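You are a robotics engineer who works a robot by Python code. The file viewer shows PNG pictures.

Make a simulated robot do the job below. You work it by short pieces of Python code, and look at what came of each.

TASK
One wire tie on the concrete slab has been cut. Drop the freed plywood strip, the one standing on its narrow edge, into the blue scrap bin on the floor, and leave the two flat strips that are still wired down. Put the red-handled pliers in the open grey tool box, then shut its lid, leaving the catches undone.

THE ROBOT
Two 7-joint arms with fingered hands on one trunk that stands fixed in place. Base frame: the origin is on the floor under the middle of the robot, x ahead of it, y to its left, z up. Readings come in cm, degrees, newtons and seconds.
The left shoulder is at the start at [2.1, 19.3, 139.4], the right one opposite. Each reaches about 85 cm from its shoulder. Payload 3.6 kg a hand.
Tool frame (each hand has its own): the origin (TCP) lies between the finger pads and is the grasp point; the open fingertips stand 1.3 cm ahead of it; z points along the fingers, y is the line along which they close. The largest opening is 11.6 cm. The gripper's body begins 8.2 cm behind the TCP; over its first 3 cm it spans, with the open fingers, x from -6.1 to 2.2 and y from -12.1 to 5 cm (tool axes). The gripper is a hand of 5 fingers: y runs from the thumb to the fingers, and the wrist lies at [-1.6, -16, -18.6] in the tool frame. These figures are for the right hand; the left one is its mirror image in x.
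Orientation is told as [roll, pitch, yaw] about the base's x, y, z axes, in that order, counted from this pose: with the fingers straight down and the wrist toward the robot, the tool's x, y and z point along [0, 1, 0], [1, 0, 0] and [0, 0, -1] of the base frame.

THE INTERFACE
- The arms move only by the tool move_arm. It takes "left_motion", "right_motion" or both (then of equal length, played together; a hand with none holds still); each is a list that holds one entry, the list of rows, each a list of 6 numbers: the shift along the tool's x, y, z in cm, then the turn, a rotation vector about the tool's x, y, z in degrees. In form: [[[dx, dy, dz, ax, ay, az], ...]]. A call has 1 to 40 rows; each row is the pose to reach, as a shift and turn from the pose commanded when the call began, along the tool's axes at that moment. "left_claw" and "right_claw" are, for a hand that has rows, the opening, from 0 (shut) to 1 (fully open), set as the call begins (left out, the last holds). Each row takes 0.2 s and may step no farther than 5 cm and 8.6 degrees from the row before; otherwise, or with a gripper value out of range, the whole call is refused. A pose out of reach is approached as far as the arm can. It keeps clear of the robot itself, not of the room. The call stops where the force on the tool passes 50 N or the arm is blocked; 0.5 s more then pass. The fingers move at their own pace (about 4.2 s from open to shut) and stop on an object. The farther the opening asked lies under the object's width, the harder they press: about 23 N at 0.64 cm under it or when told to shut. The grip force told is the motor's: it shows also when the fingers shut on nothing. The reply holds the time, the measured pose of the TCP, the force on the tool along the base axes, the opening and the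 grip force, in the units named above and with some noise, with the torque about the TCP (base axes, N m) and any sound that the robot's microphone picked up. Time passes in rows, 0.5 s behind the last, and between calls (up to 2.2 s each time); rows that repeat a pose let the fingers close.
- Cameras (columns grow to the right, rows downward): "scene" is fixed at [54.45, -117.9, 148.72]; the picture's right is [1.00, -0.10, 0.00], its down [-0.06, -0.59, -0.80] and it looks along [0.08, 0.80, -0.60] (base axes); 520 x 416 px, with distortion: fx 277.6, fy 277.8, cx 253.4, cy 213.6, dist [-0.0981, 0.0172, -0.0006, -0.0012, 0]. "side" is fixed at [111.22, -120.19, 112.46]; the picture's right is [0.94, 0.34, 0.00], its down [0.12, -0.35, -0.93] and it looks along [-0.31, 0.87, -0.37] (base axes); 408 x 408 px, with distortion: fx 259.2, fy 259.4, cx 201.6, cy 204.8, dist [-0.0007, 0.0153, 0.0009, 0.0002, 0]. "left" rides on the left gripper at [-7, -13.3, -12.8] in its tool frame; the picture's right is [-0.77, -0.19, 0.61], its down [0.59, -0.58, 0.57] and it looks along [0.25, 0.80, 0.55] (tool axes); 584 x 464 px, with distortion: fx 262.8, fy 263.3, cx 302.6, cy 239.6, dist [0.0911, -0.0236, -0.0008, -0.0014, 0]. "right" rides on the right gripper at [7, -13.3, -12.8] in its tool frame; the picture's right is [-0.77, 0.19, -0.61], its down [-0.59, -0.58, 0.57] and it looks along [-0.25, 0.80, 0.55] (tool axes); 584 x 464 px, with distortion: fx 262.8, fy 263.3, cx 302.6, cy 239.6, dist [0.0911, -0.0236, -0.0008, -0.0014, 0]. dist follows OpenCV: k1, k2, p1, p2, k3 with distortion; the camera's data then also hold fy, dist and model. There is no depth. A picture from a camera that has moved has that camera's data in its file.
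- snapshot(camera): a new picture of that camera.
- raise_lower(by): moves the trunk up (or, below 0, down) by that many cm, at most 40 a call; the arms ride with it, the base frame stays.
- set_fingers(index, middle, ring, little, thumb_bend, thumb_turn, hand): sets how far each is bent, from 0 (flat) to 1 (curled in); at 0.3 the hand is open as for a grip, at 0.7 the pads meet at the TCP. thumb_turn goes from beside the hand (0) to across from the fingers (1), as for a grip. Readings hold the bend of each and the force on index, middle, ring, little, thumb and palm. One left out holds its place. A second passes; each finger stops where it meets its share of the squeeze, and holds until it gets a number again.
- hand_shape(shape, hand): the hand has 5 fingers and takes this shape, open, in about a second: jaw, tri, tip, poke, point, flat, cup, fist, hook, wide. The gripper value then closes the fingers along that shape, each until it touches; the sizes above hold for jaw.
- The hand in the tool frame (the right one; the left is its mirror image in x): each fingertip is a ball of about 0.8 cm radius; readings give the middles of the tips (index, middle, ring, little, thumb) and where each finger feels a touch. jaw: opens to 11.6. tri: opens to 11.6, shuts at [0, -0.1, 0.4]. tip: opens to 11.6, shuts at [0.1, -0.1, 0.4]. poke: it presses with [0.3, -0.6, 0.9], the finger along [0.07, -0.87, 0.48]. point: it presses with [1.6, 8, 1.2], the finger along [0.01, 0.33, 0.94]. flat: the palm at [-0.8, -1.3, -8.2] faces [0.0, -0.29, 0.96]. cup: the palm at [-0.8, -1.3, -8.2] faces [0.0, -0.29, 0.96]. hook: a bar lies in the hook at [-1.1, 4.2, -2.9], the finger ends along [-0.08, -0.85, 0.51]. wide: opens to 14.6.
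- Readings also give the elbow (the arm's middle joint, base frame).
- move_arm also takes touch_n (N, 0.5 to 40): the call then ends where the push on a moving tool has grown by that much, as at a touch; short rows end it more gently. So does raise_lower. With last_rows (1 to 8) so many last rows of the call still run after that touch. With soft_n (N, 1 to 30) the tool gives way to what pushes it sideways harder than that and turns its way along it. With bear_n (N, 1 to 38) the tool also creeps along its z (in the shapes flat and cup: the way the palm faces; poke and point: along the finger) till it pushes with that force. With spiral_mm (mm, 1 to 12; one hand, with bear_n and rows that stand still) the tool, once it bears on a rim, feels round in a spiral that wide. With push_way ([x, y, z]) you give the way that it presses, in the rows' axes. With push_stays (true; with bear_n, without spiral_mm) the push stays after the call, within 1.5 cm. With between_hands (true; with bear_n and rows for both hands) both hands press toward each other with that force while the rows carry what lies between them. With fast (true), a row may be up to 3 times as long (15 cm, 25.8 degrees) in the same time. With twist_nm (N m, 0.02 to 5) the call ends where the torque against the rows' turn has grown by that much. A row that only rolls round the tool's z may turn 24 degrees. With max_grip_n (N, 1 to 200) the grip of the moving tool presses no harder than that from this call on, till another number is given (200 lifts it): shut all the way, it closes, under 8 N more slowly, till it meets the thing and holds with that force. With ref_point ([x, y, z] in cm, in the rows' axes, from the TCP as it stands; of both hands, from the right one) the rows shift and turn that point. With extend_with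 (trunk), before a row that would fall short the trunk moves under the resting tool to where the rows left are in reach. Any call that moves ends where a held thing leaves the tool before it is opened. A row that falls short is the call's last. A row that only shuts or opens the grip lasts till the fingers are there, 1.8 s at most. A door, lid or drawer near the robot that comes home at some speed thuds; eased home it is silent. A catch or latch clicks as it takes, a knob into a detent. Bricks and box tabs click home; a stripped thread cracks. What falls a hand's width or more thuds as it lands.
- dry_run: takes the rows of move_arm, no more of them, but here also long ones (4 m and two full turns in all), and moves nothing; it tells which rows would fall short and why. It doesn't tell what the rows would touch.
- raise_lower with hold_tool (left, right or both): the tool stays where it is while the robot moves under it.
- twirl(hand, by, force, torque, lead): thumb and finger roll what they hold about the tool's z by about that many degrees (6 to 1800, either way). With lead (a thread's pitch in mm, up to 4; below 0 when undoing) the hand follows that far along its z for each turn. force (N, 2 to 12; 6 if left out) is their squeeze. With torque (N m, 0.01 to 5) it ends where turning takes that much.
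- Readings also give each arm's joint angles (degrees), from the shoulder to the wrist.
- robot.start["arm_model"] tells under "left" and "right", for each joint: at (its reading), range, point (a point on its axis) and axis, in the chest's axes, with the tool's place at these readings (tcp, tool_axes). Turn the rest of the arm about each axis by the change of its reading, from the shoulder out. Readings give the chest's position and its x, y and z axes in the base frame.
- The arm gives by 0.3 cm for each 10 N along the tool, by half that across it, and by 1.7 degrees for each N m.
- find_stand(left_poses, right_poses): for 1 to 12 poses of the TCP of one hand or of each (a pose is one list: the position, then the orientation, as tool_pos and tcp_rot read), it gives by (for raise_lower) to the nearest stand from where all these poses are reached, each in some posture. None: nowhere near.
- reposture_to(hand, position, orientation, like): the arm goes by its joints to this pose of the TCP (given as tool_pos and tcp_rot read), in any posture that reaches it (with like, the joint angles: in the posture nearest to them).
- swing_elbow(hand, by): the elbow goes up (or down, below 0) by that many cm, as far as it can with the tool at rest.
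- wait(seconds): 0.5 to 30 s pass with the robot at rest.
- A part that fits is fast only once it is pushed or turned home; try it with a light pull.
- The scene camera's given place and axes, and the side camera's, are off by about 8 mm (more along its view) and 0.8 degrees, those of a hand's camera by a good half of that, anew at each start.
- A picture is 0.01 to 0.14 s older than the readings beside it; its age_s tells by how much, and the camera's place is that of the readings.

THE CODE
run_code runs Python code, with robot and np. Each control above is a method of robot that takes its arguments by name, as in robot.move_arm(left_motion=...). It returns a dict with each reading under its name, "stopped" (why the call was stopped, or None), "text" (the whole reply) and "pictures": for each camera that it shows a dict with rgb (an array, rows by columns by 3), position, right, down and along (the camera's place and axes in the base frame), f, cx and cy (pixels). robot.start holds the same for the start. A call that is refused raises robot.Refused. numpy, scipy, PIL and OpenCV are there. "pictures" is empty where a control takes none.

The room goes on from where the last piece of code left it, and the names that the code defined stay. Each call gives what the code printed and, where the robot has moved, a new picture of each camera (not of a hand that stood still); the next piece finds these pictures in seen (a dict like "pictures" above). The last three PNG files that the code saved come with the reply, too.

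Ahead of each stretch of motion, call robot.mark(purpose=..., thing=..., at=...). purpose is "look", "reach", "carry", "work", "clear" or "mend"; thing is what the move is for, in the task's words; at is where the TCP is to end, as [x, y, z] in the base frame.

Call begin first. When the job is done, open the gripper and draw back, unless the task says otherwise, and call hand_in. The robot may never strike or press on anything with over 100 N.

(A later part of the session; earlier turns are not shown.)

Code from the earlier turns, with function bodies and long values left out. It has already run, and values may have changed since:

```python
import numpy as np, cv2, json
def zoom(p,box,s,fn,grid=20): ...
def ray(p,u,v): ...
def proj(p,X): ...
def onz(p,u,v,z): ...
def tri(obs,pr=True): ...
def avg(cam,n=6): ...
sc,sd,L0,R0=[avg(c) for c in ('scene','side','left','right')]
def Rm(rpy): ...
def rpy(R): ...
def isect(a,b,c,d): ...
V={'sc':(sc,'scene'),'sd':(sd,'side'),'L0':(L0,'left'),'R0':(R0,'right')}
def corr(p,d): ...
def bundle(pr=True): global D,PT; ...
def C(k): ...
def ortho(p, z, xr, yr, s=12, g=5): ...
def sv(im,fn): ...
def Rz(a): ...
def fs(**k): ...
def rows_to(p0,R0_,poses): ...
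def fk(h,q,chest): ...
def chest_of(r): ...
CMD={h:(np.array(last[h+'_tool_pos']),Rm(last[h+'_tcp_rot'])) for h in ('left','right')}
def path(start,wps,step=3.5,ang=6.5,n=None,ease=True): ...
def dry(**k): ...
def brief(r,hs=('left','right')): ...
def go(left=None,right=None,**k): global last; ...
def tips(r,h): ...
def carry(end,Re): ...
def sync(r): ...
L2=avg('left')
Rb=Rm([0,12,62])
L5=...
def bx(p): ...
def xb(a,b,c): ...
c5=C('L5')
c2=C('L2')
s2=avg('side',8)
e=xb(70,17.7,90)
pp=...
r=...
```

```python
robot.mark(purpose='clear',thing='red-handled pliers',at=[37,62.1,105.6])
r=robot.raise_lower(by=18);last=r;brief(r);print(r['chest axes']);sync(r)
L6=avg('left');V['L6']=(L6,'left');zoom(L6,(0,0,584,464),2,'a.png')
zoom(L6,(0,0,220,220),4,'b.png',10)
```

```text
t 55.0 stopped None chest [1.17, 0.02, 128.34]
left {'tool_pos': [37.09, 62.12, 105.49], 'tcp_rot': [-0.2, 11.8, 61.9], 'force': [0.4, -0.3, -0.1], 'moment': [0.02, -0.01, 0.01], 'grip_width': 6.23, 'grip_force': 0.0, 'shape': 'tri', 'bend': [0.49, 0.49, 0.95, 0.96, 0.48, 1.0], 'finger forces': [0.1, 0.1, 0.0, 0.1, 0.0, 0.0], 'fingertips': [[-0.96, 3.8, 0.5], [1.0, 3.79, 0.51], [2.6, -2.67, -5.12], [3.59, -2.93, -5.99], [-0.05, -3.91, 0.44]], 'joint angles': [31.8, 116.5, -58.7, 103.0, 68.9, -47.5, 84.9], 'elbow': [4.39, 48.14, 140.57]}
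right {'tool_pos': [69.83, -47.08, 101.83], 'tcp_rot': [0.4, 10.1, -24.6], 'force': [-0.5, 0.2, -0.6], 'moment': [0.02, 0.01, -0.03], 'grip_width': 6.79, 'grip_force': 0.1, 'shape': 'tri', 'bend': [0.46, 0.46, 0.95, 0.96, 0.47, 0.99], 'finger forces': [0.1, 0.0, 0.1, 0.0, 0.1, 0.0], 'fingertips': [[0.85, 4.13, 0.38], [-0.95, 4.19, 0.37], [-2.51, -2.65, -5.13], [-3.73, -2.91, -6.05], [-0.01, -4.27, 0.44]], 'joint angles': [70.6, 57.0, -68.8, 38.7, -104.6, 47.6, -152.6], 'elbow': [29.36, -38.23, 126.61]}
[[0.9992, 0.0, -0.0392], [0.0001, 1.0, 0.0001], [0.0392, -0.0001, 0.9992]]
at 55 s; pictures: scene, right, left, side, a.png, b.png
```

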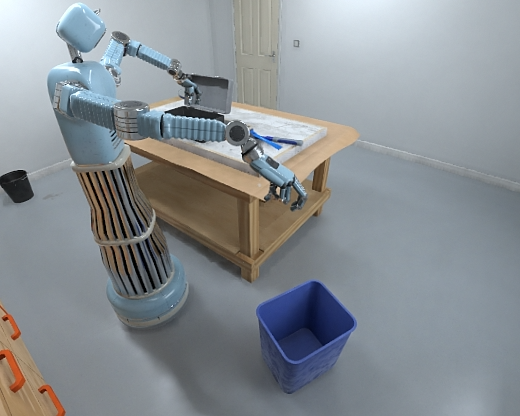

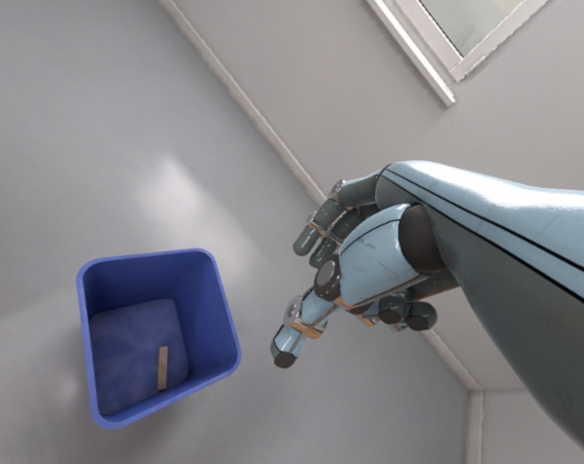

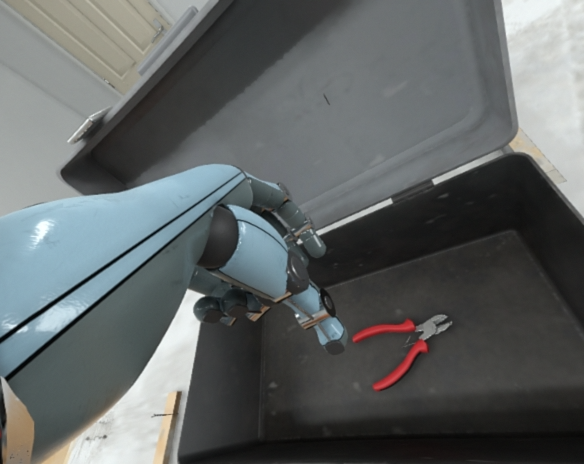

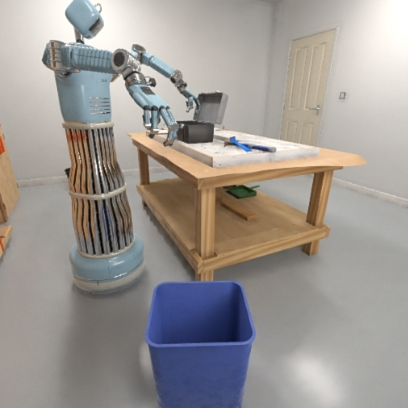

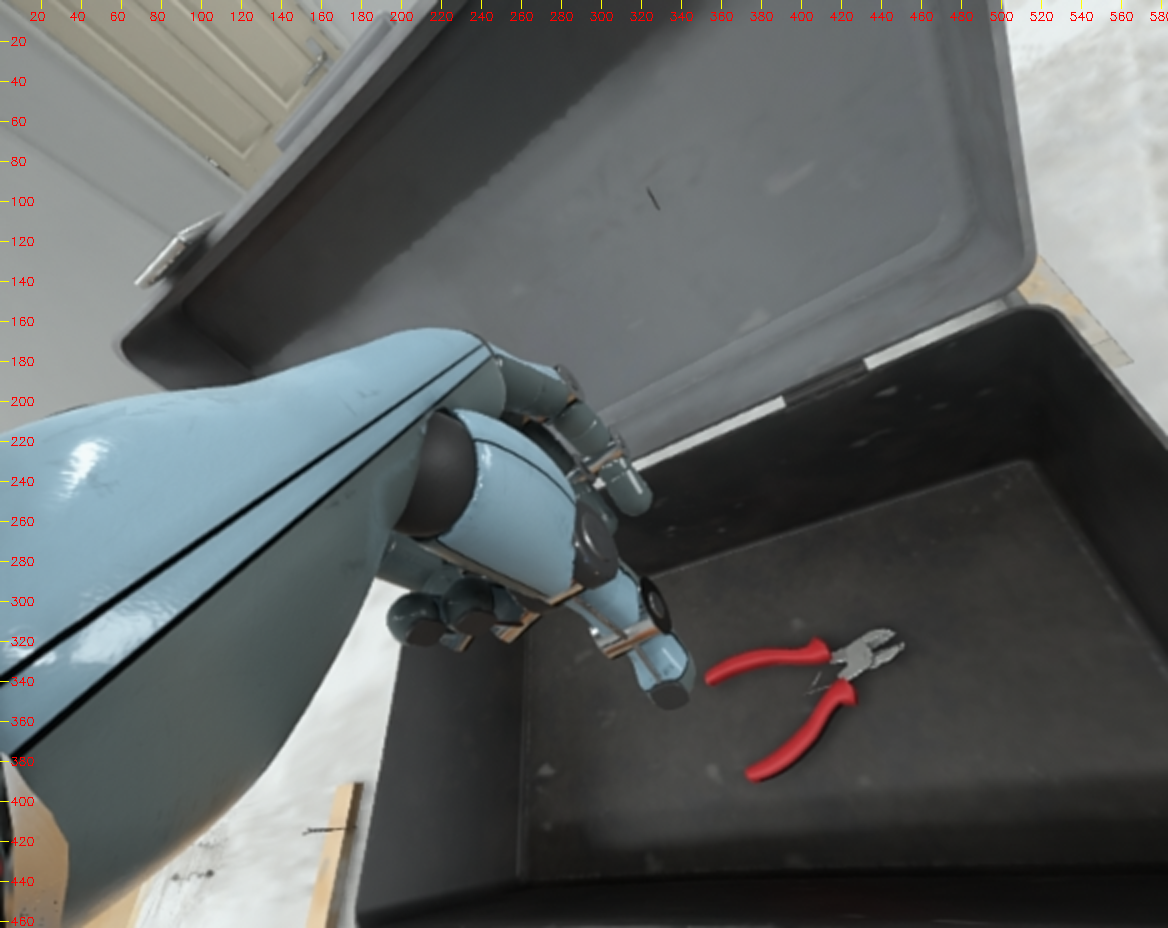

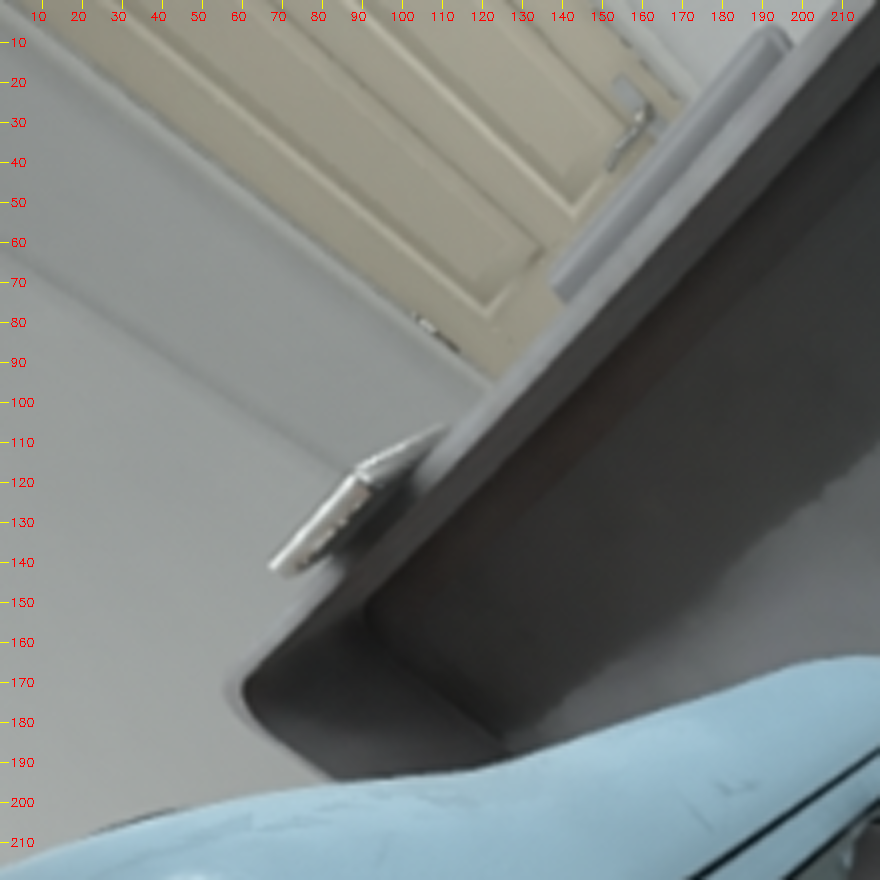

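```python
c6=C('L6')
print('lipL',bx(tri([(c5,91.5,53.5),(c6,136.5,70.5)])))
print('keep',bx(tri([(c5,41,107),(c6,88.5,117)])),bx(tri([(c5,20.5,134),(c6,67,141.5)])))
print('scratch',bx(tri([(c5,309,90),(c6,326,98.5)])))
H=np.array([80.3,97.9]);T0=20.5
def lid(th,r,h):
    a=np.radians(th);return H+r*np.array([-np.cos(a),np.sin(a)])+h*np.array([np.sin(a),np.cos(a)])
def pose_thumb(p2,pit,ty=-4.8):
    R=Rm([0,pit,45]);return (xb(p2[0],T0,p2[1])-R@np.array([0,ty,0.45]),R)
pre=(xb(85.5,T0,121.5),Rm([0,-5,45]))
pp=path(CMD['left'],[(xb(73.5,19,117),Rm([0,2,52])),(xb(79,20,121.5),Rm([0,-3,47])),pre],step=3.2)
arc=[pose_thumb(lid(105,15,-2.1),-5),pose_thumb(lid(90,17,-2.8),-10),pose_thumb(lid(70,18.5,-3),-20),pose_thumb(lid(45,19,-1),-35),pose_thumb(lid(20,19.3,-1.3),-46),pose_thumb(lid(8,20,-1),-50),pose_thumb(lid(0,22.2,-1),-50),pose_thumb(lid(0,27,2),-50)]
d=dry(left=pp+arc);print(len(pp),d)
if 'every row' in d:
    robot.mark(purpose='reach',thing='tool box lid',at=arc[0][0].tolist())
    robot.hand_shape(shape='jaw',hand='left')
    r=go(left=pp,left_claw=0.8);print(bx(tips(r,'left')))
    L7=avg('left');V['L7']=(L7,'left');zoom(L7,(200,120,584,464),3,'a.png')
    s2=avg('side',8);zoom(s2,(160,60,240,150),11,'c.png',10)
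```

```text
[ 43.67  77.92 118.2 ] [[-0.0, 0.6], [-0.0, -0.5]]
lipL [ 85.97  24.22 118.2 ]
[ 38.61  81.44 118.54] [[0.0, 0.1], [-0.0, -0.1]]
[ 35.77  84.35 118.5 ] [[0.0, 0.5], [-0.0, -0.4]]
keep [ 84.88  30.28 118.54] [ 84.94  34.35 118.5 ]
[ 53.    72.03 106.38] [[-0.1, 0.3], [0.1, -0.2]]
scratch [ 88.41  13.46 106.38]
11 every row is in reach
t 58.8 stopped None chest [1.18, 0.04, 128.35]
left {'tool_pos': [45.78, 74.93, 121.58], 'tcp_rot': [-0.1, -4.8, 45.2], 'force': [0.2, -0.8, -0.1], 'moment': [-0.02, 0.03, -0.01], 'grip_width': 9.19, 'grip_force': 0.0, 'shape': 'jaw', 'bend': [0.38, 0.38, 0.38, 0.38, 0.39, 0.99], 'finger forces': [0.0, 0.1, 0.0, 0.0, 0.0, 0.0], 'fingertips': [[-0.85, 5.42, 0.41], [1.0, 5.36, 0.56], [2.81, 5.5, -0.03], [4.38, 5.78, -1.68], [0.04, -5.44, 0.33]], 'joint angles': [41.6, 108.6, -48.6, 66.7, 85.8, -40.8, 31.4], 'elbow': [7.03, 48.83, 137.94], "joints allow a turn about the tool's z of": [0.0, -60.0]}
[[ 90.79  19.78 121.63]
 [ 90.74  21.63 121.47]
 [ 90.82  23.44 122.07]
 [ 90.96  25.01 123.73]
 [ 79.96  20.63 120.8 ]]
at 59 s; pictures: scene, left, side, a.png, c.png
```

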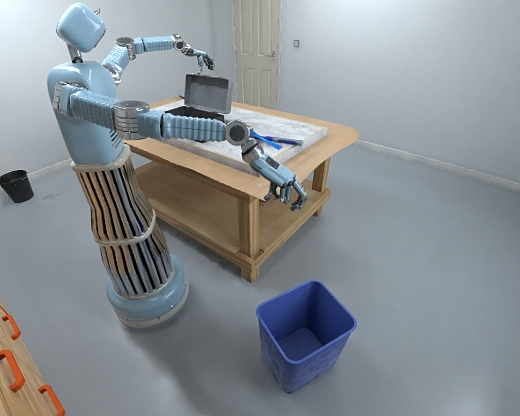

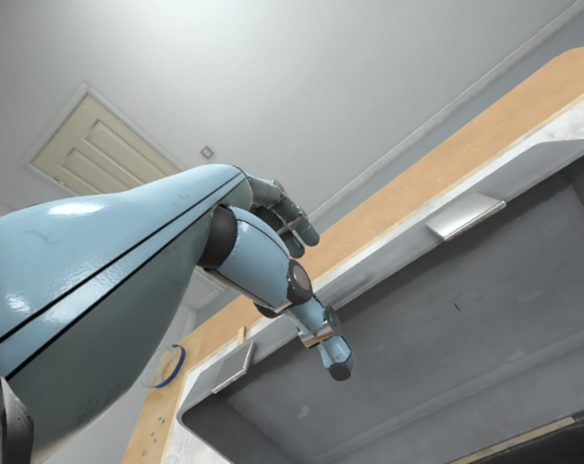

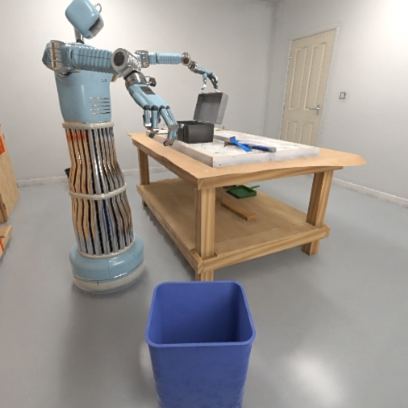

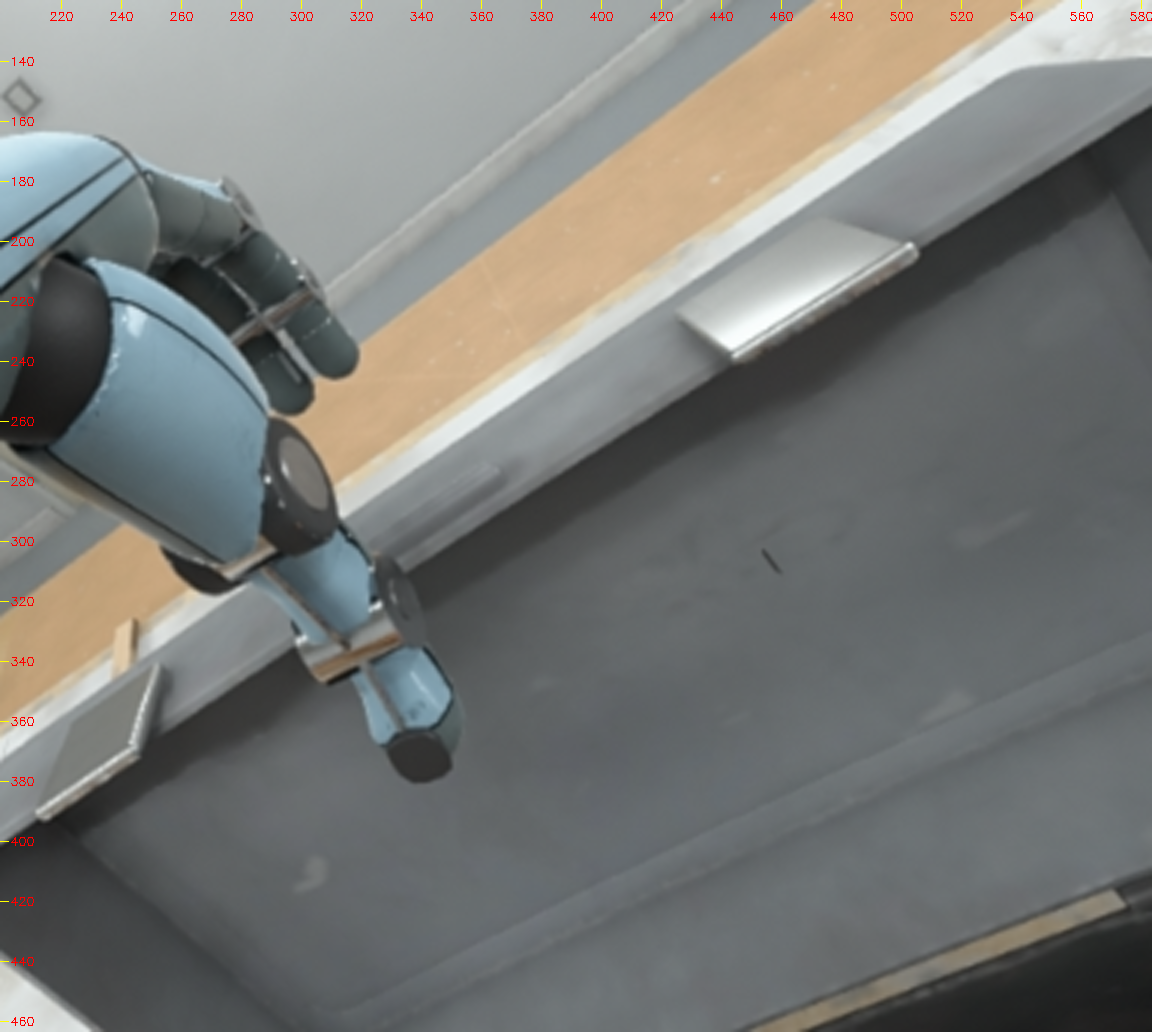

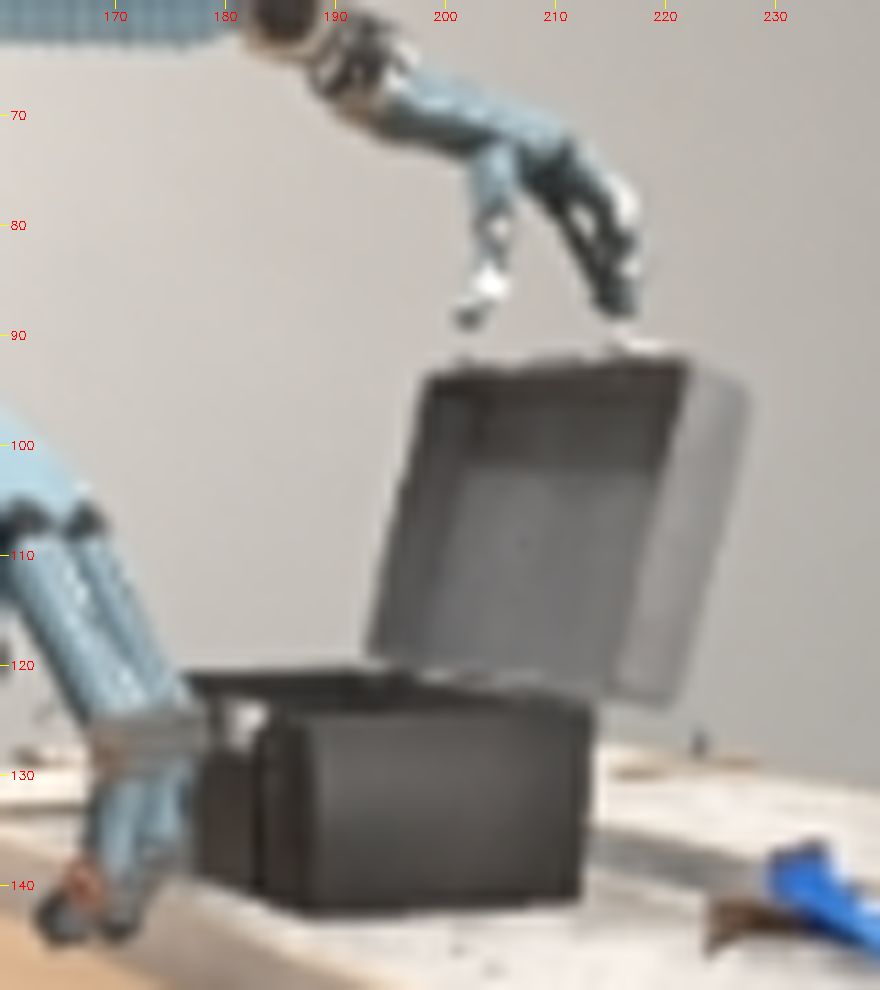

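```python
c7=C('L7')
print('keep',bx(tri([(c5,41,107),(c6,88.5,117),(c7,245,368)])),bx(tri([(c5,20.5,134),(c6,67,141.5),(c7,211.5,389.5)])))
print('scratch',bx(tri([(c5,309,90),(c6,326,98.5),(c7,456.7,306.5)])))
print('lipR',bx(tri([(c6,192,5.5),(c7,366,275)])))
def line2d(obs):
    A=[];b=[]
    for p,u,v in obs:
        o,d=ray(p,u,v);o=bx(o)[[0,2]];d=bx(d)[[0,2]];d/=np.linalg.norm(d);m=np.array([-d[1],d[0]]);A.append(m);b.append(m@o)
    x=np.linalg.lstsq(np.array(A),np.array(b),rcond=None)[0];return x,np.array(A)@x-b
print('rim inner',line2d([(c7,380,287.5),(c7,345,307),(c6,180,42),(c6,150,73.5),(c5,120,35)]))
print('lip top',line2d([(c7,340,292),(c6,165,36),(c5,110,26)]))
print('back edge',line2d([(c7,350,277),(c7,400,241),(C('sd'),227.5,94.3),(C('sc'),233,80)]))
print('lid low rim',line2d([(c7,520,435),(c6,360,212),(c5,350,211)]))
print('box back rim',line2d([(c7,520,442.5),(c6,360,216.5),(c5,350,216.5),(c2,214,420)]))
zoom(L7,(300,240,420,330),9,'a.png',10)
```

```text
[ 38.67  81.27 118.54] [[0.6, -0.5], [0.7, -0.6], [-1.1, 1.6]]
[ 35.86  84.26 118.49] [[0.9, -0.2], [0.8, -1.1], [-1.4, 2.0]]
keep [ 84.81  30.12 118.54] [ 84.94  34.23 118.49]
[ 52.88  71.75 106.54] [[0.1, -0.3], [0.5, -0.7], [-0.6, 0.8]]
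scratch [ 88.13  13.35 106.54]
[ 48.73  73.39 118.19] [[0.7, -1.5], [-0.7, 1.1]]
lipR [ 86.35  17.44 118.19]
rim inner (array([ 85.23, 117.62]), array([ 0.07, -0.09,  0.08,  0.03, -0.1 ]))
lip top (array([ 86.34, 118.26]), array([-0.01,  0.04, -0.04]))
back edge (array([ 89.09, 116.67]), array([ 0.15, -0.06,  0.16, -0.23]))
lid low rim (array([80.67, 97.49]), array([-0.  ,  0.06, -0.06]))
box back rim (array([80.4 , 96.94]), array([ 0.04, -0.02, -0.09,  0.09]))
at 59 s; pictures: a.png
```

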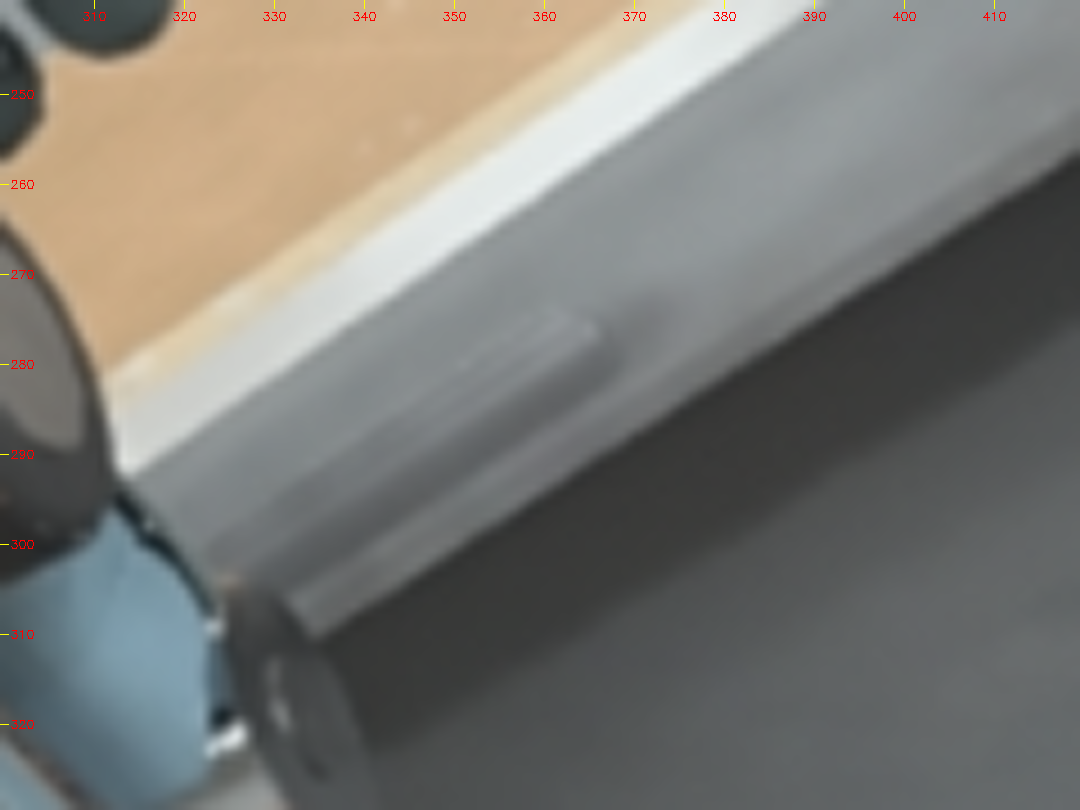

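```python
H=np.array([80.35,97.4]);T0=20.7
R5=Rm([0,-5,45])
e=xb(86.7,T0,114.3)
pp=path(CMD['left'],[(xb(86.8,T0,119),R5),(e,R5)],step=2.0)
ths=np.linspace(103,52,15)[1:]
arc1=[pose_thumb(lid(th,18.5,6.0),np.interp(th,[52,70,85,103],[-31,-20,-12,-5]),ty=4.45) for th in ths]
d=dry(left=pp+arc1);print(d,bx(arc1[0][0]))
robot.mark(purpose='reach',thing='tool box lid',at=e.tolist())
r=go(left=pp);print(bx(tips(r,'left')))
if not r['stopped'] and max(r['left_finger forces'])<1 and 'every row' in d:
    robot.mark(purpose='work',thing='tool box lid',at=arc1[-1][0].tolist())
    r=go(left=arc1,left_claw=0.64,max_grip_n=8,touch_n=10);print(bx(tips(r,'left')))
s2=avg('side',5);zoom(s2,(150,60,240,150),10,'c.png',10)
s=avg('scene',4);zoom(s,(120,50,280,160),7,'b.png',10)
```

```text
every row is in reach [ 84.81  20.7  114.63]
t 61.0 stopped None chest [1.19, 0.05, 128.35]
left {'tool_pos': [46.59, 75.96, 114.42], 'tcp_rot': [0.0, -4.8, 45.2], 'force': [-0.6, 0.0, 0.7], 'moment': [0.02, 0.0, -0.04], 'grip_width': 9.19, 'grip_force': 0.1, 'shape': 'jaw', 'bend': [0.38, 0.38, 0.38, 0.38, 0.39, 0.99], 'finger forces': [0.0, 0.1, 0.0, 0.0, 0.0, 0.0], 'fingertips': [[-0.85, 5.42, 0.41], [1.0, 5.36, 0.56], [2.81, 5.5, -0.03], [4.38, 5.78, -1.68], [0.04, -5.44, 0.33]], 'joint angles': [36.4, 103.5, -51.3, 64.6, 82.3, -32.3, 35.9], 'elbow': [8.66, 49.33, 135.33], "joints allow a turn about the tool's z of": [0.0, -60.0]}
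[[ 92.09  19.94 114.46]
 [ 92.04  21.79 114.31]
 [ 92.12  23.6  114.91]
 [ 92.26  25.17 116.58]
 [ 81.26  20.79 113.64]]
t 68.6 stopped None chest [1.18, 0.04, 128.35]
left {'tool_pos': [34.63, 63.67, 113.68], 'tcp_rot': [0.1, -31.1, 45.1], 'force': [0.2, 0.5, -0.7], 'moment': [0.03, -0.03, 0.02], 'grip_width': 7.57, 'grip_force': 0.1, 'shape': 'jaw', 'bend': [0.44, 0.44, 0.44, 0.45, 0.43, 1.0], 'finger forces': [0.0, 0.0, 0.0, 0.1, 1.1, 0.0], 'fingertips': [[-0.79, 4.55, 0.5], [1.01, 4.58, 0.52], [2.82, 4.66, -0.17], [4.47, 4.83, -1.74], [0.17, -4.72, 0.54]], 'touch': [None, None, None, None, [-0.2, -2.68, -1.56]], 'joint angles': [50.4, 129.3, -97.7, 126.0, -21.0, -55.0, 144.6], 'elbow': [-1.99, 46.13, 143.42], "joints allow a turn about the tool's z of": [30.0, -110.0]}
[[ 73.66  19.75 115.6 ]
 [ 73.7   21.55 115.6 ]
 [ 73.4   23.36 116.24]
 [ 72.73  25.01 117.67]
 [ 65.75  20.7  110.78]]
at 69 s; pictures: scene, left, side, c.png, b.png
```

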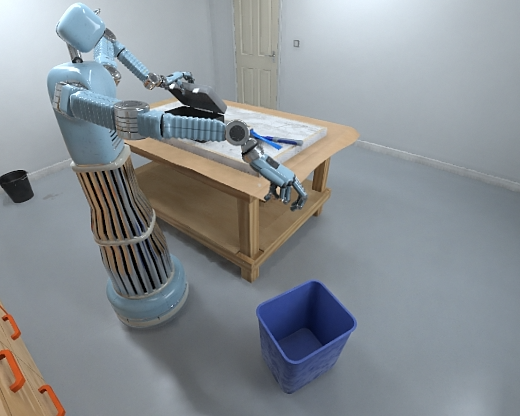

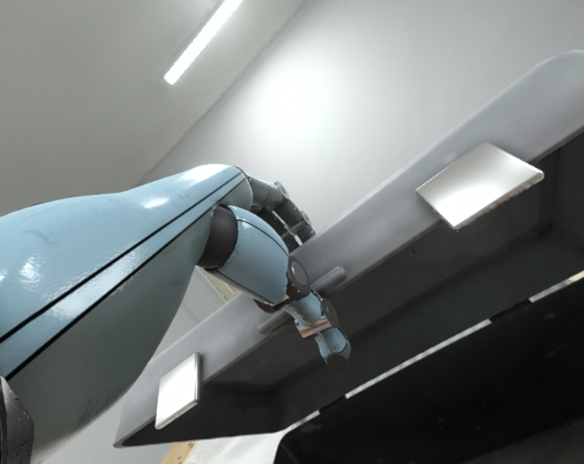

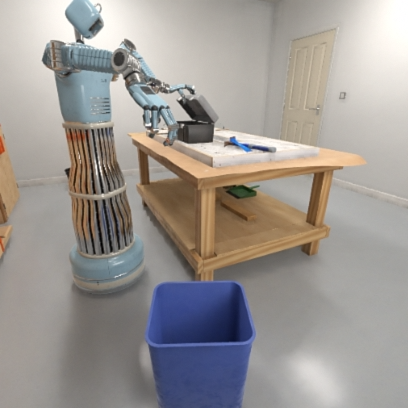

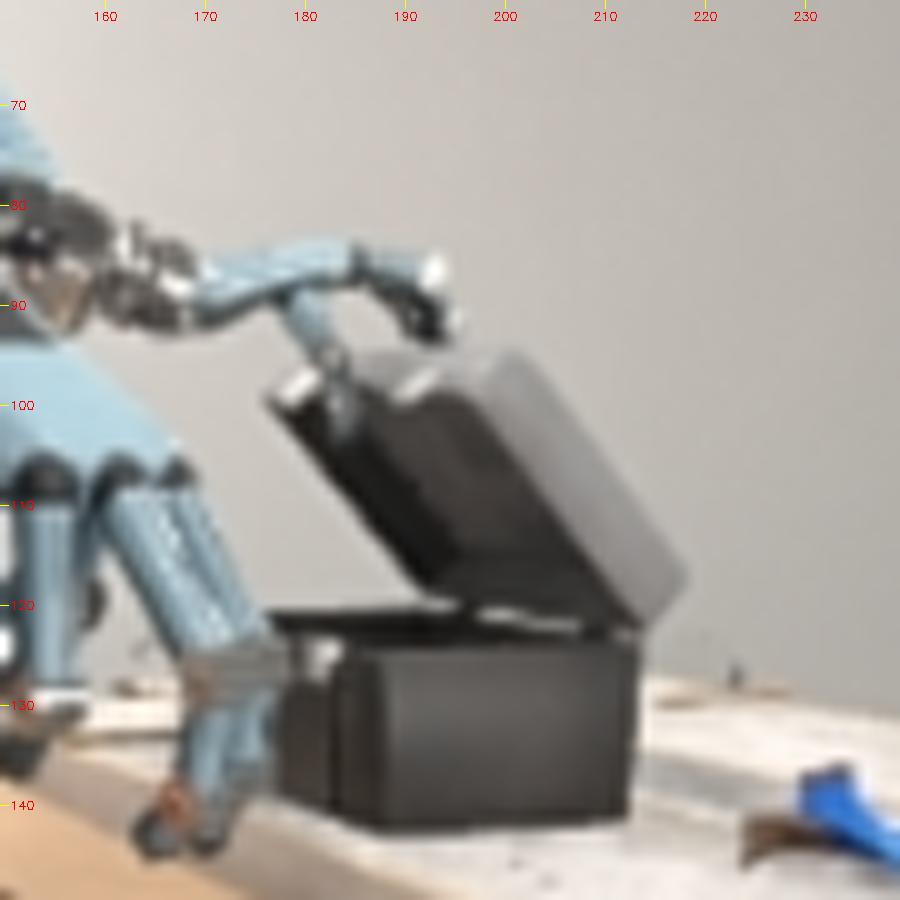

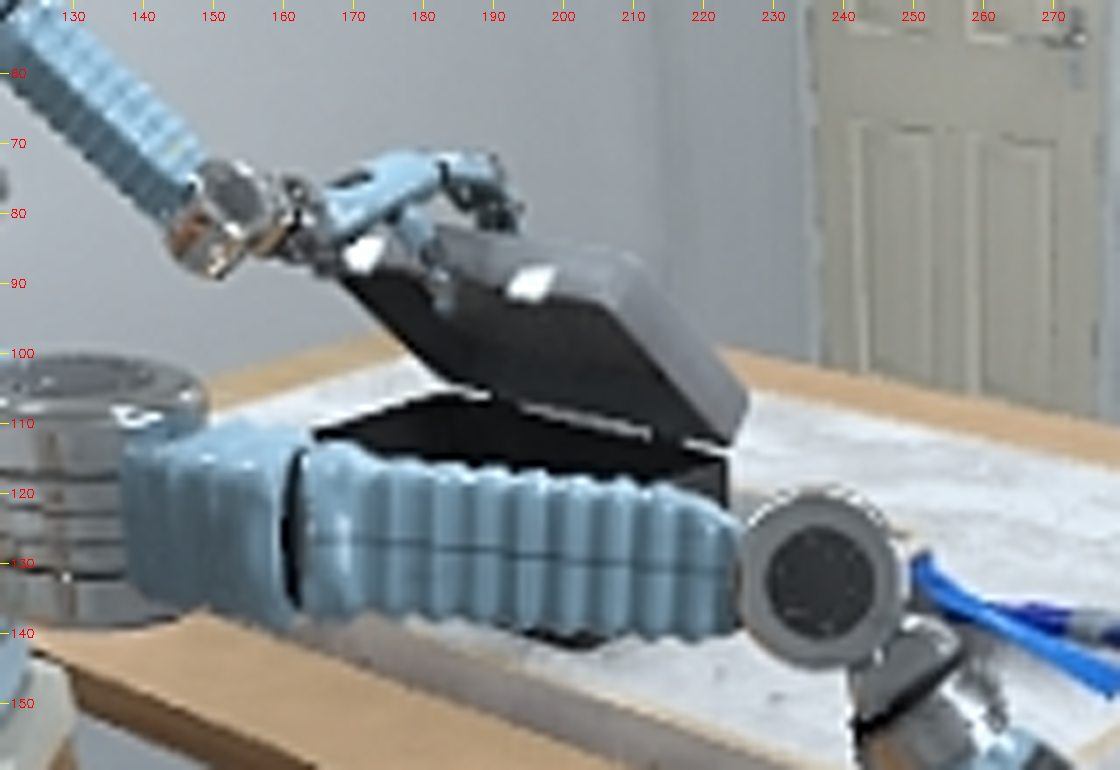

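```python
def pol(ph,rho): return lid(ph,rho,0)
for pend in (-60,-55,-50):
    arc2=[]
    for i,ph in enumerate([40.5,37.5,34,30.5,27,23.5,20,17,14,11.5,9.3,7.5,6,4.7,3.6]):
        arc2.append(pose_thumb(pol(ph,np.interp(ph,[3.5,6,12,25,42.5],[21.2,20.7,20.35,20.0,19.8])),np.interp(ph,[6,20,42.5],[pend,pend+8,-31]),ty=-min(5.1,4.8+0.1*i)))
    for q in ((58.9,98.45),(58.65,98.15),(58.45,97.8),(58.3,97.4),(58.15,97.0),(57.9,96.7),(57.5,96.55),(57.0,96.6),(56.3,96.9)):
        arc2.append(pose_thumb(q,pend,ty=-5.1))
    d=dry(left=arc2);print(pend,d)
    if 'every row' in d: break
if 'every row' in d:
    robot.mark(purpose='work',thing='tool box lid',at=arc2[-1][0].tolist())
    r=go(left=arc2,left_claw=0.72,touch_n=8);print(bx(tips(r,'left')))
s2=avg('side',5);zoom(s2,(150,80,240,160),11,'c.png',10)
s=avg('scene',4);zoom(s,(120,50,280,160),7,'b.png',10)
L8=avg('left',4);zoom(L8,(0,0,584,464),2,'a.png')
```

```text
-60 every row is in reach
t 76.4 stopped None chest [1.19, 0.04, 128.39]
left {'tool_pos': [26.72, 55.83, 101.63], 'tcp_rot': [0.1, -60.0, 45.0], 'force': [-0.4, -0.5, 0.4], 'moment': [-0.01, -0.01, -0.03], 'grip_width': 8.37, 'grip_force': 0.0, 'shape': 'jaw', 'bend': [0.41, 0.42, 0.42, 0.41, 0.41, 0.99], 'finger forces': [0.0, 0.0, 0.0, 0.1, 0.1, 0.0], 'fingertips': [[-0.87, 4.99, 0.46], [1.0, 4.9, 0.48], [2.76, 5.01, -0.17], [4.32, 5.3, -1.63], [0.02, -5.12, 0.47]], 'joint angles': [-9.3, 85.5, -65.9, 113.3, -58.1, -114.2, 148.1], 'elbow': [1.69, 49.82, 123.07], "joints allow a turn about the tool's z of": [170.0, -260.0]}
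heard click
[[ 61.27  19.71 105.72]
 [ 61.24  21.58 105.63]
 [ 60.73  23.34 106.06]
 [ 59.6   24.9  107.04]
 [ 56.22  20.6   96.96]]
at 76 s; pictures: scene, left, side, c.png, b.png, a.png
```

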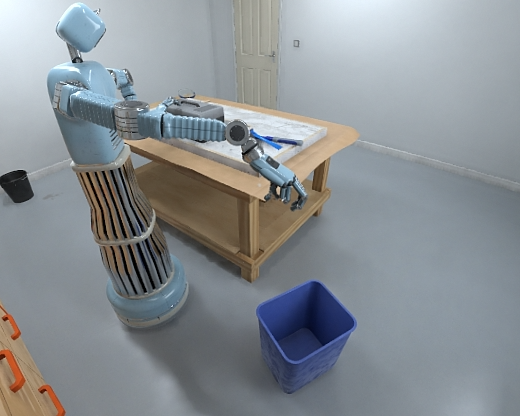

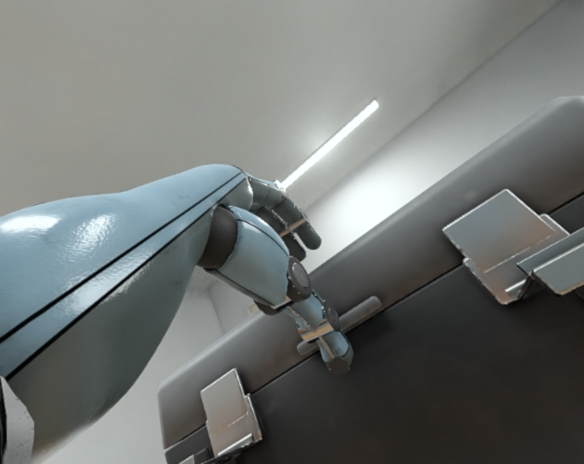

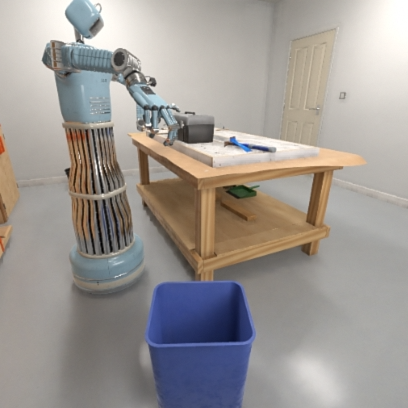

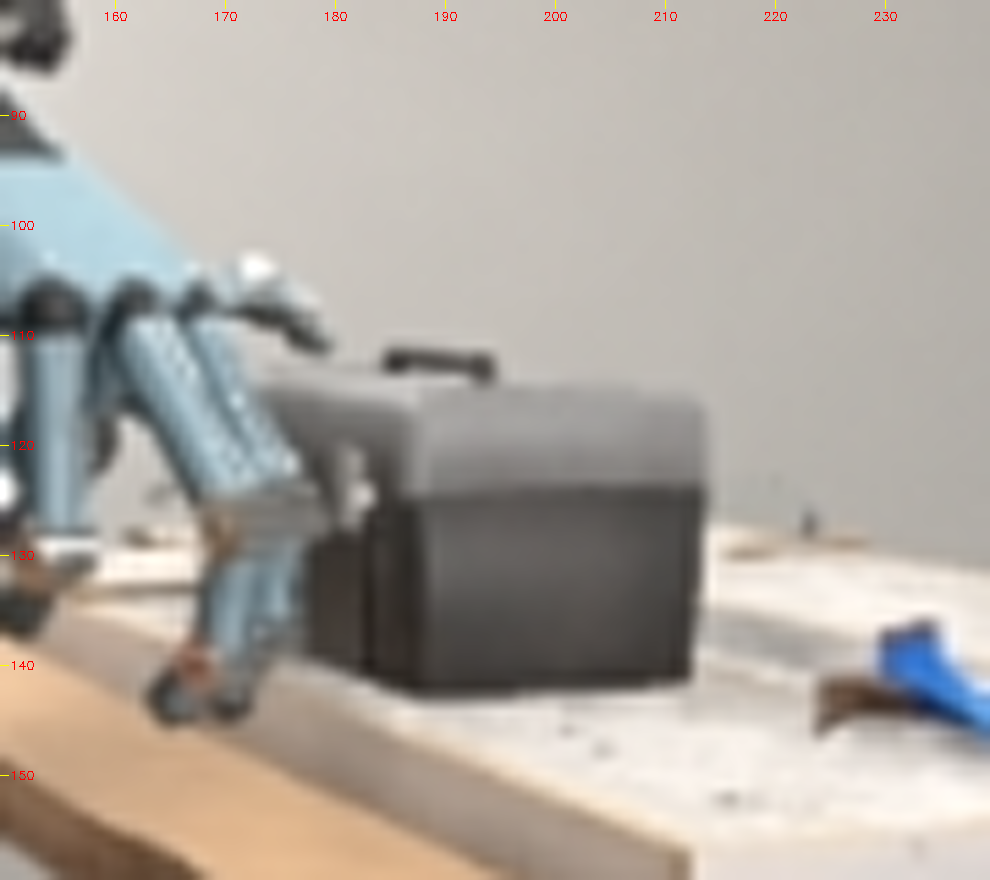

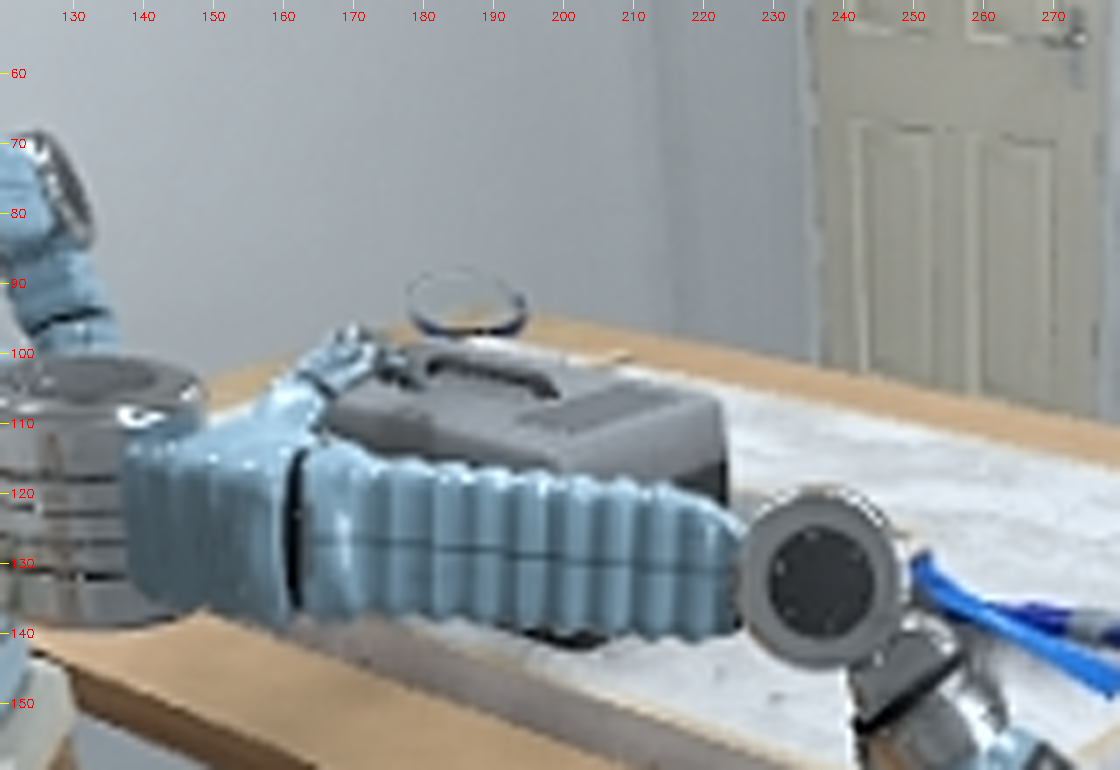

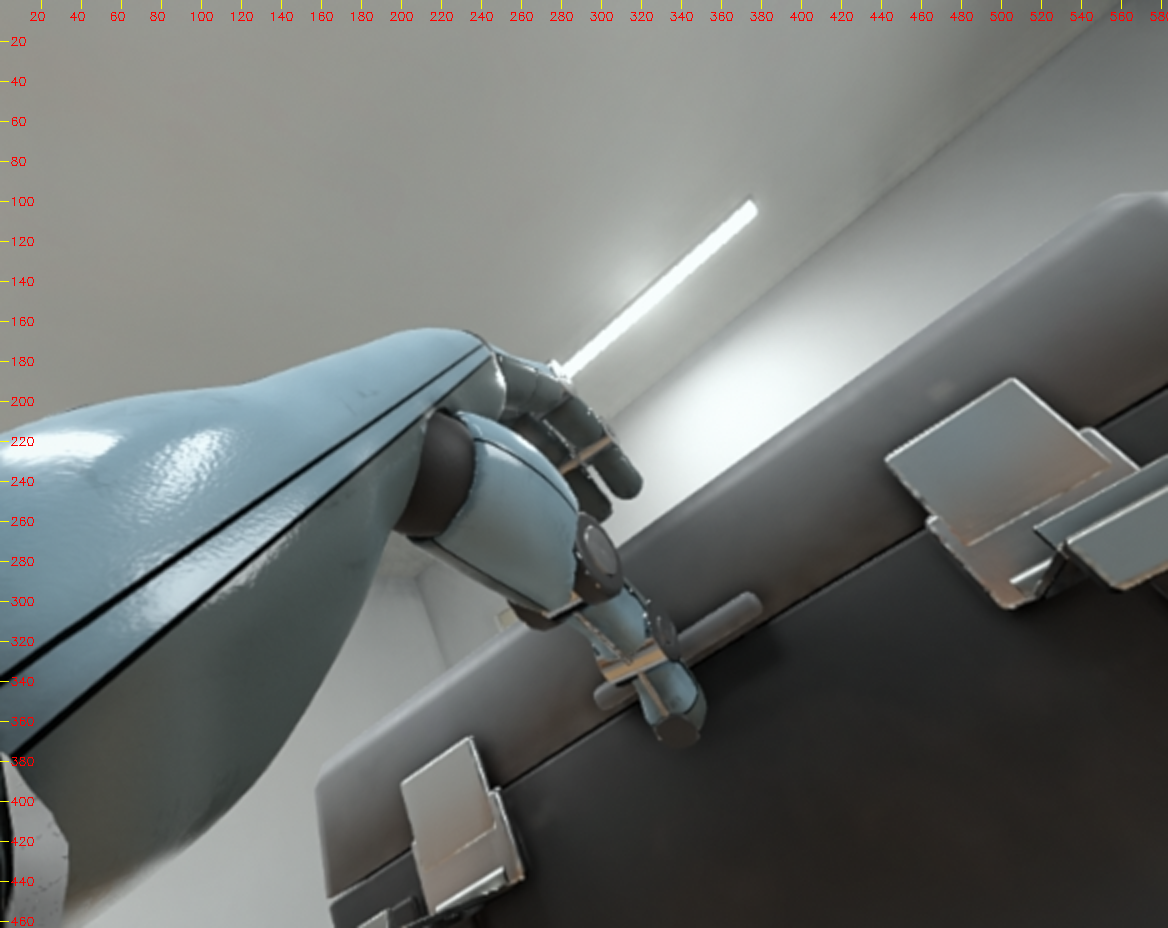

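```python
for e,pit in ((xb(54,24,115),-20),(xb(55,24,115),-30),(xb(57,24,116),-35)):
    pp=path(CMD['left'],[(xb(57.3,21.2,105.5),Rm([0,-52,45])),(e,Rm([0,pit,45]))],step=3)
    d=dry(left=pp);print(e,d)
    if 'every row' in d: break
if 'every row' in d:
    robot.mark(purpose='clear',thing='tool box lid',at=e.tolist())
    r=go(left=pp,left_claw=1.0)
    L9=avg('left',4);zoom(L9,(0,0,584,464),2,'a.png')
    s2=avg('side',5);a=zoom(s2,(130,80,330,175),6,'c.png',10);b=zoom(sd,(130,80,330,175),6,'c.png',10);sv(np.vstack([a,b]),'c.png')
    s=avg('scene',4);a=zoom(s,(110,70,330,180),5,'b.png',10);b=zoom(sc,(110,70,330,180),5,'b.png',10);sv(np.vstack([a,b]),'b.png')
```

```text
[ 21.21  55.15 115.  ] left hand would fall short: row 6, 7, 8, 9 (row 6: joint 4, 7 at its end (1 is at the shoulder); short by 2.0 cm and 6.0 degrees; the last pose is in reach with the trunk moved by 5.0 cm; with extend_with the robot looks for a place from which the rows are in reach)
[ 21.92  55.86 115.  ] left hand would fall short: row 5, 6, 7 (row 5: joint 4, 7 at its end (1 is at the shoulder); short by 1.1 cm and 2.0 degrees; the last pose is in reach with the trunk moved by 5.0 cm; with extend_with the robot looks for a place from which the rows are in reach)
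[ 23.33  57.28 116.  ] every row is in reach
t 80.8 stopped None chest [1.17, 0.02, 128.38]
left {'tool_pos': [23.24, 57.29, 116.08], 'tcp_rot': [-0.1, -35.0, 44.9], 'force': [0.3, -0.2, 0.2], 'moment': [-0.01, 0.0, 0.01], 'grip_width': 10.69, 'grip_force': 0.0, 'shape': 'jaw', 'bend': [0.3, 0.3, 0.3, 0.32, 0.36, 0.98], 'finger forces': [0.1, 0.0, 0.1, 0.1, 0.0, 0.0], 'fingertips': [[-0.82, 6.67, 0.46], [0.93, 6.6, 0.46], [2.81, 6.61, -0.02], [4.29, 6.44, -1.82], [-0.04, -6.65, 0.43]], 'joint angles': [-66.6, 41.8, 50.6, 143.8, -7.1, -41.4, 81.6], 'elbow': [-23.23, 37.12, 122.98], "joints allow a turn about the tool's z of": [10.0, 0.0]}
at 83 s; pictures: scene, left, side, a.png, c.png, b.png
```

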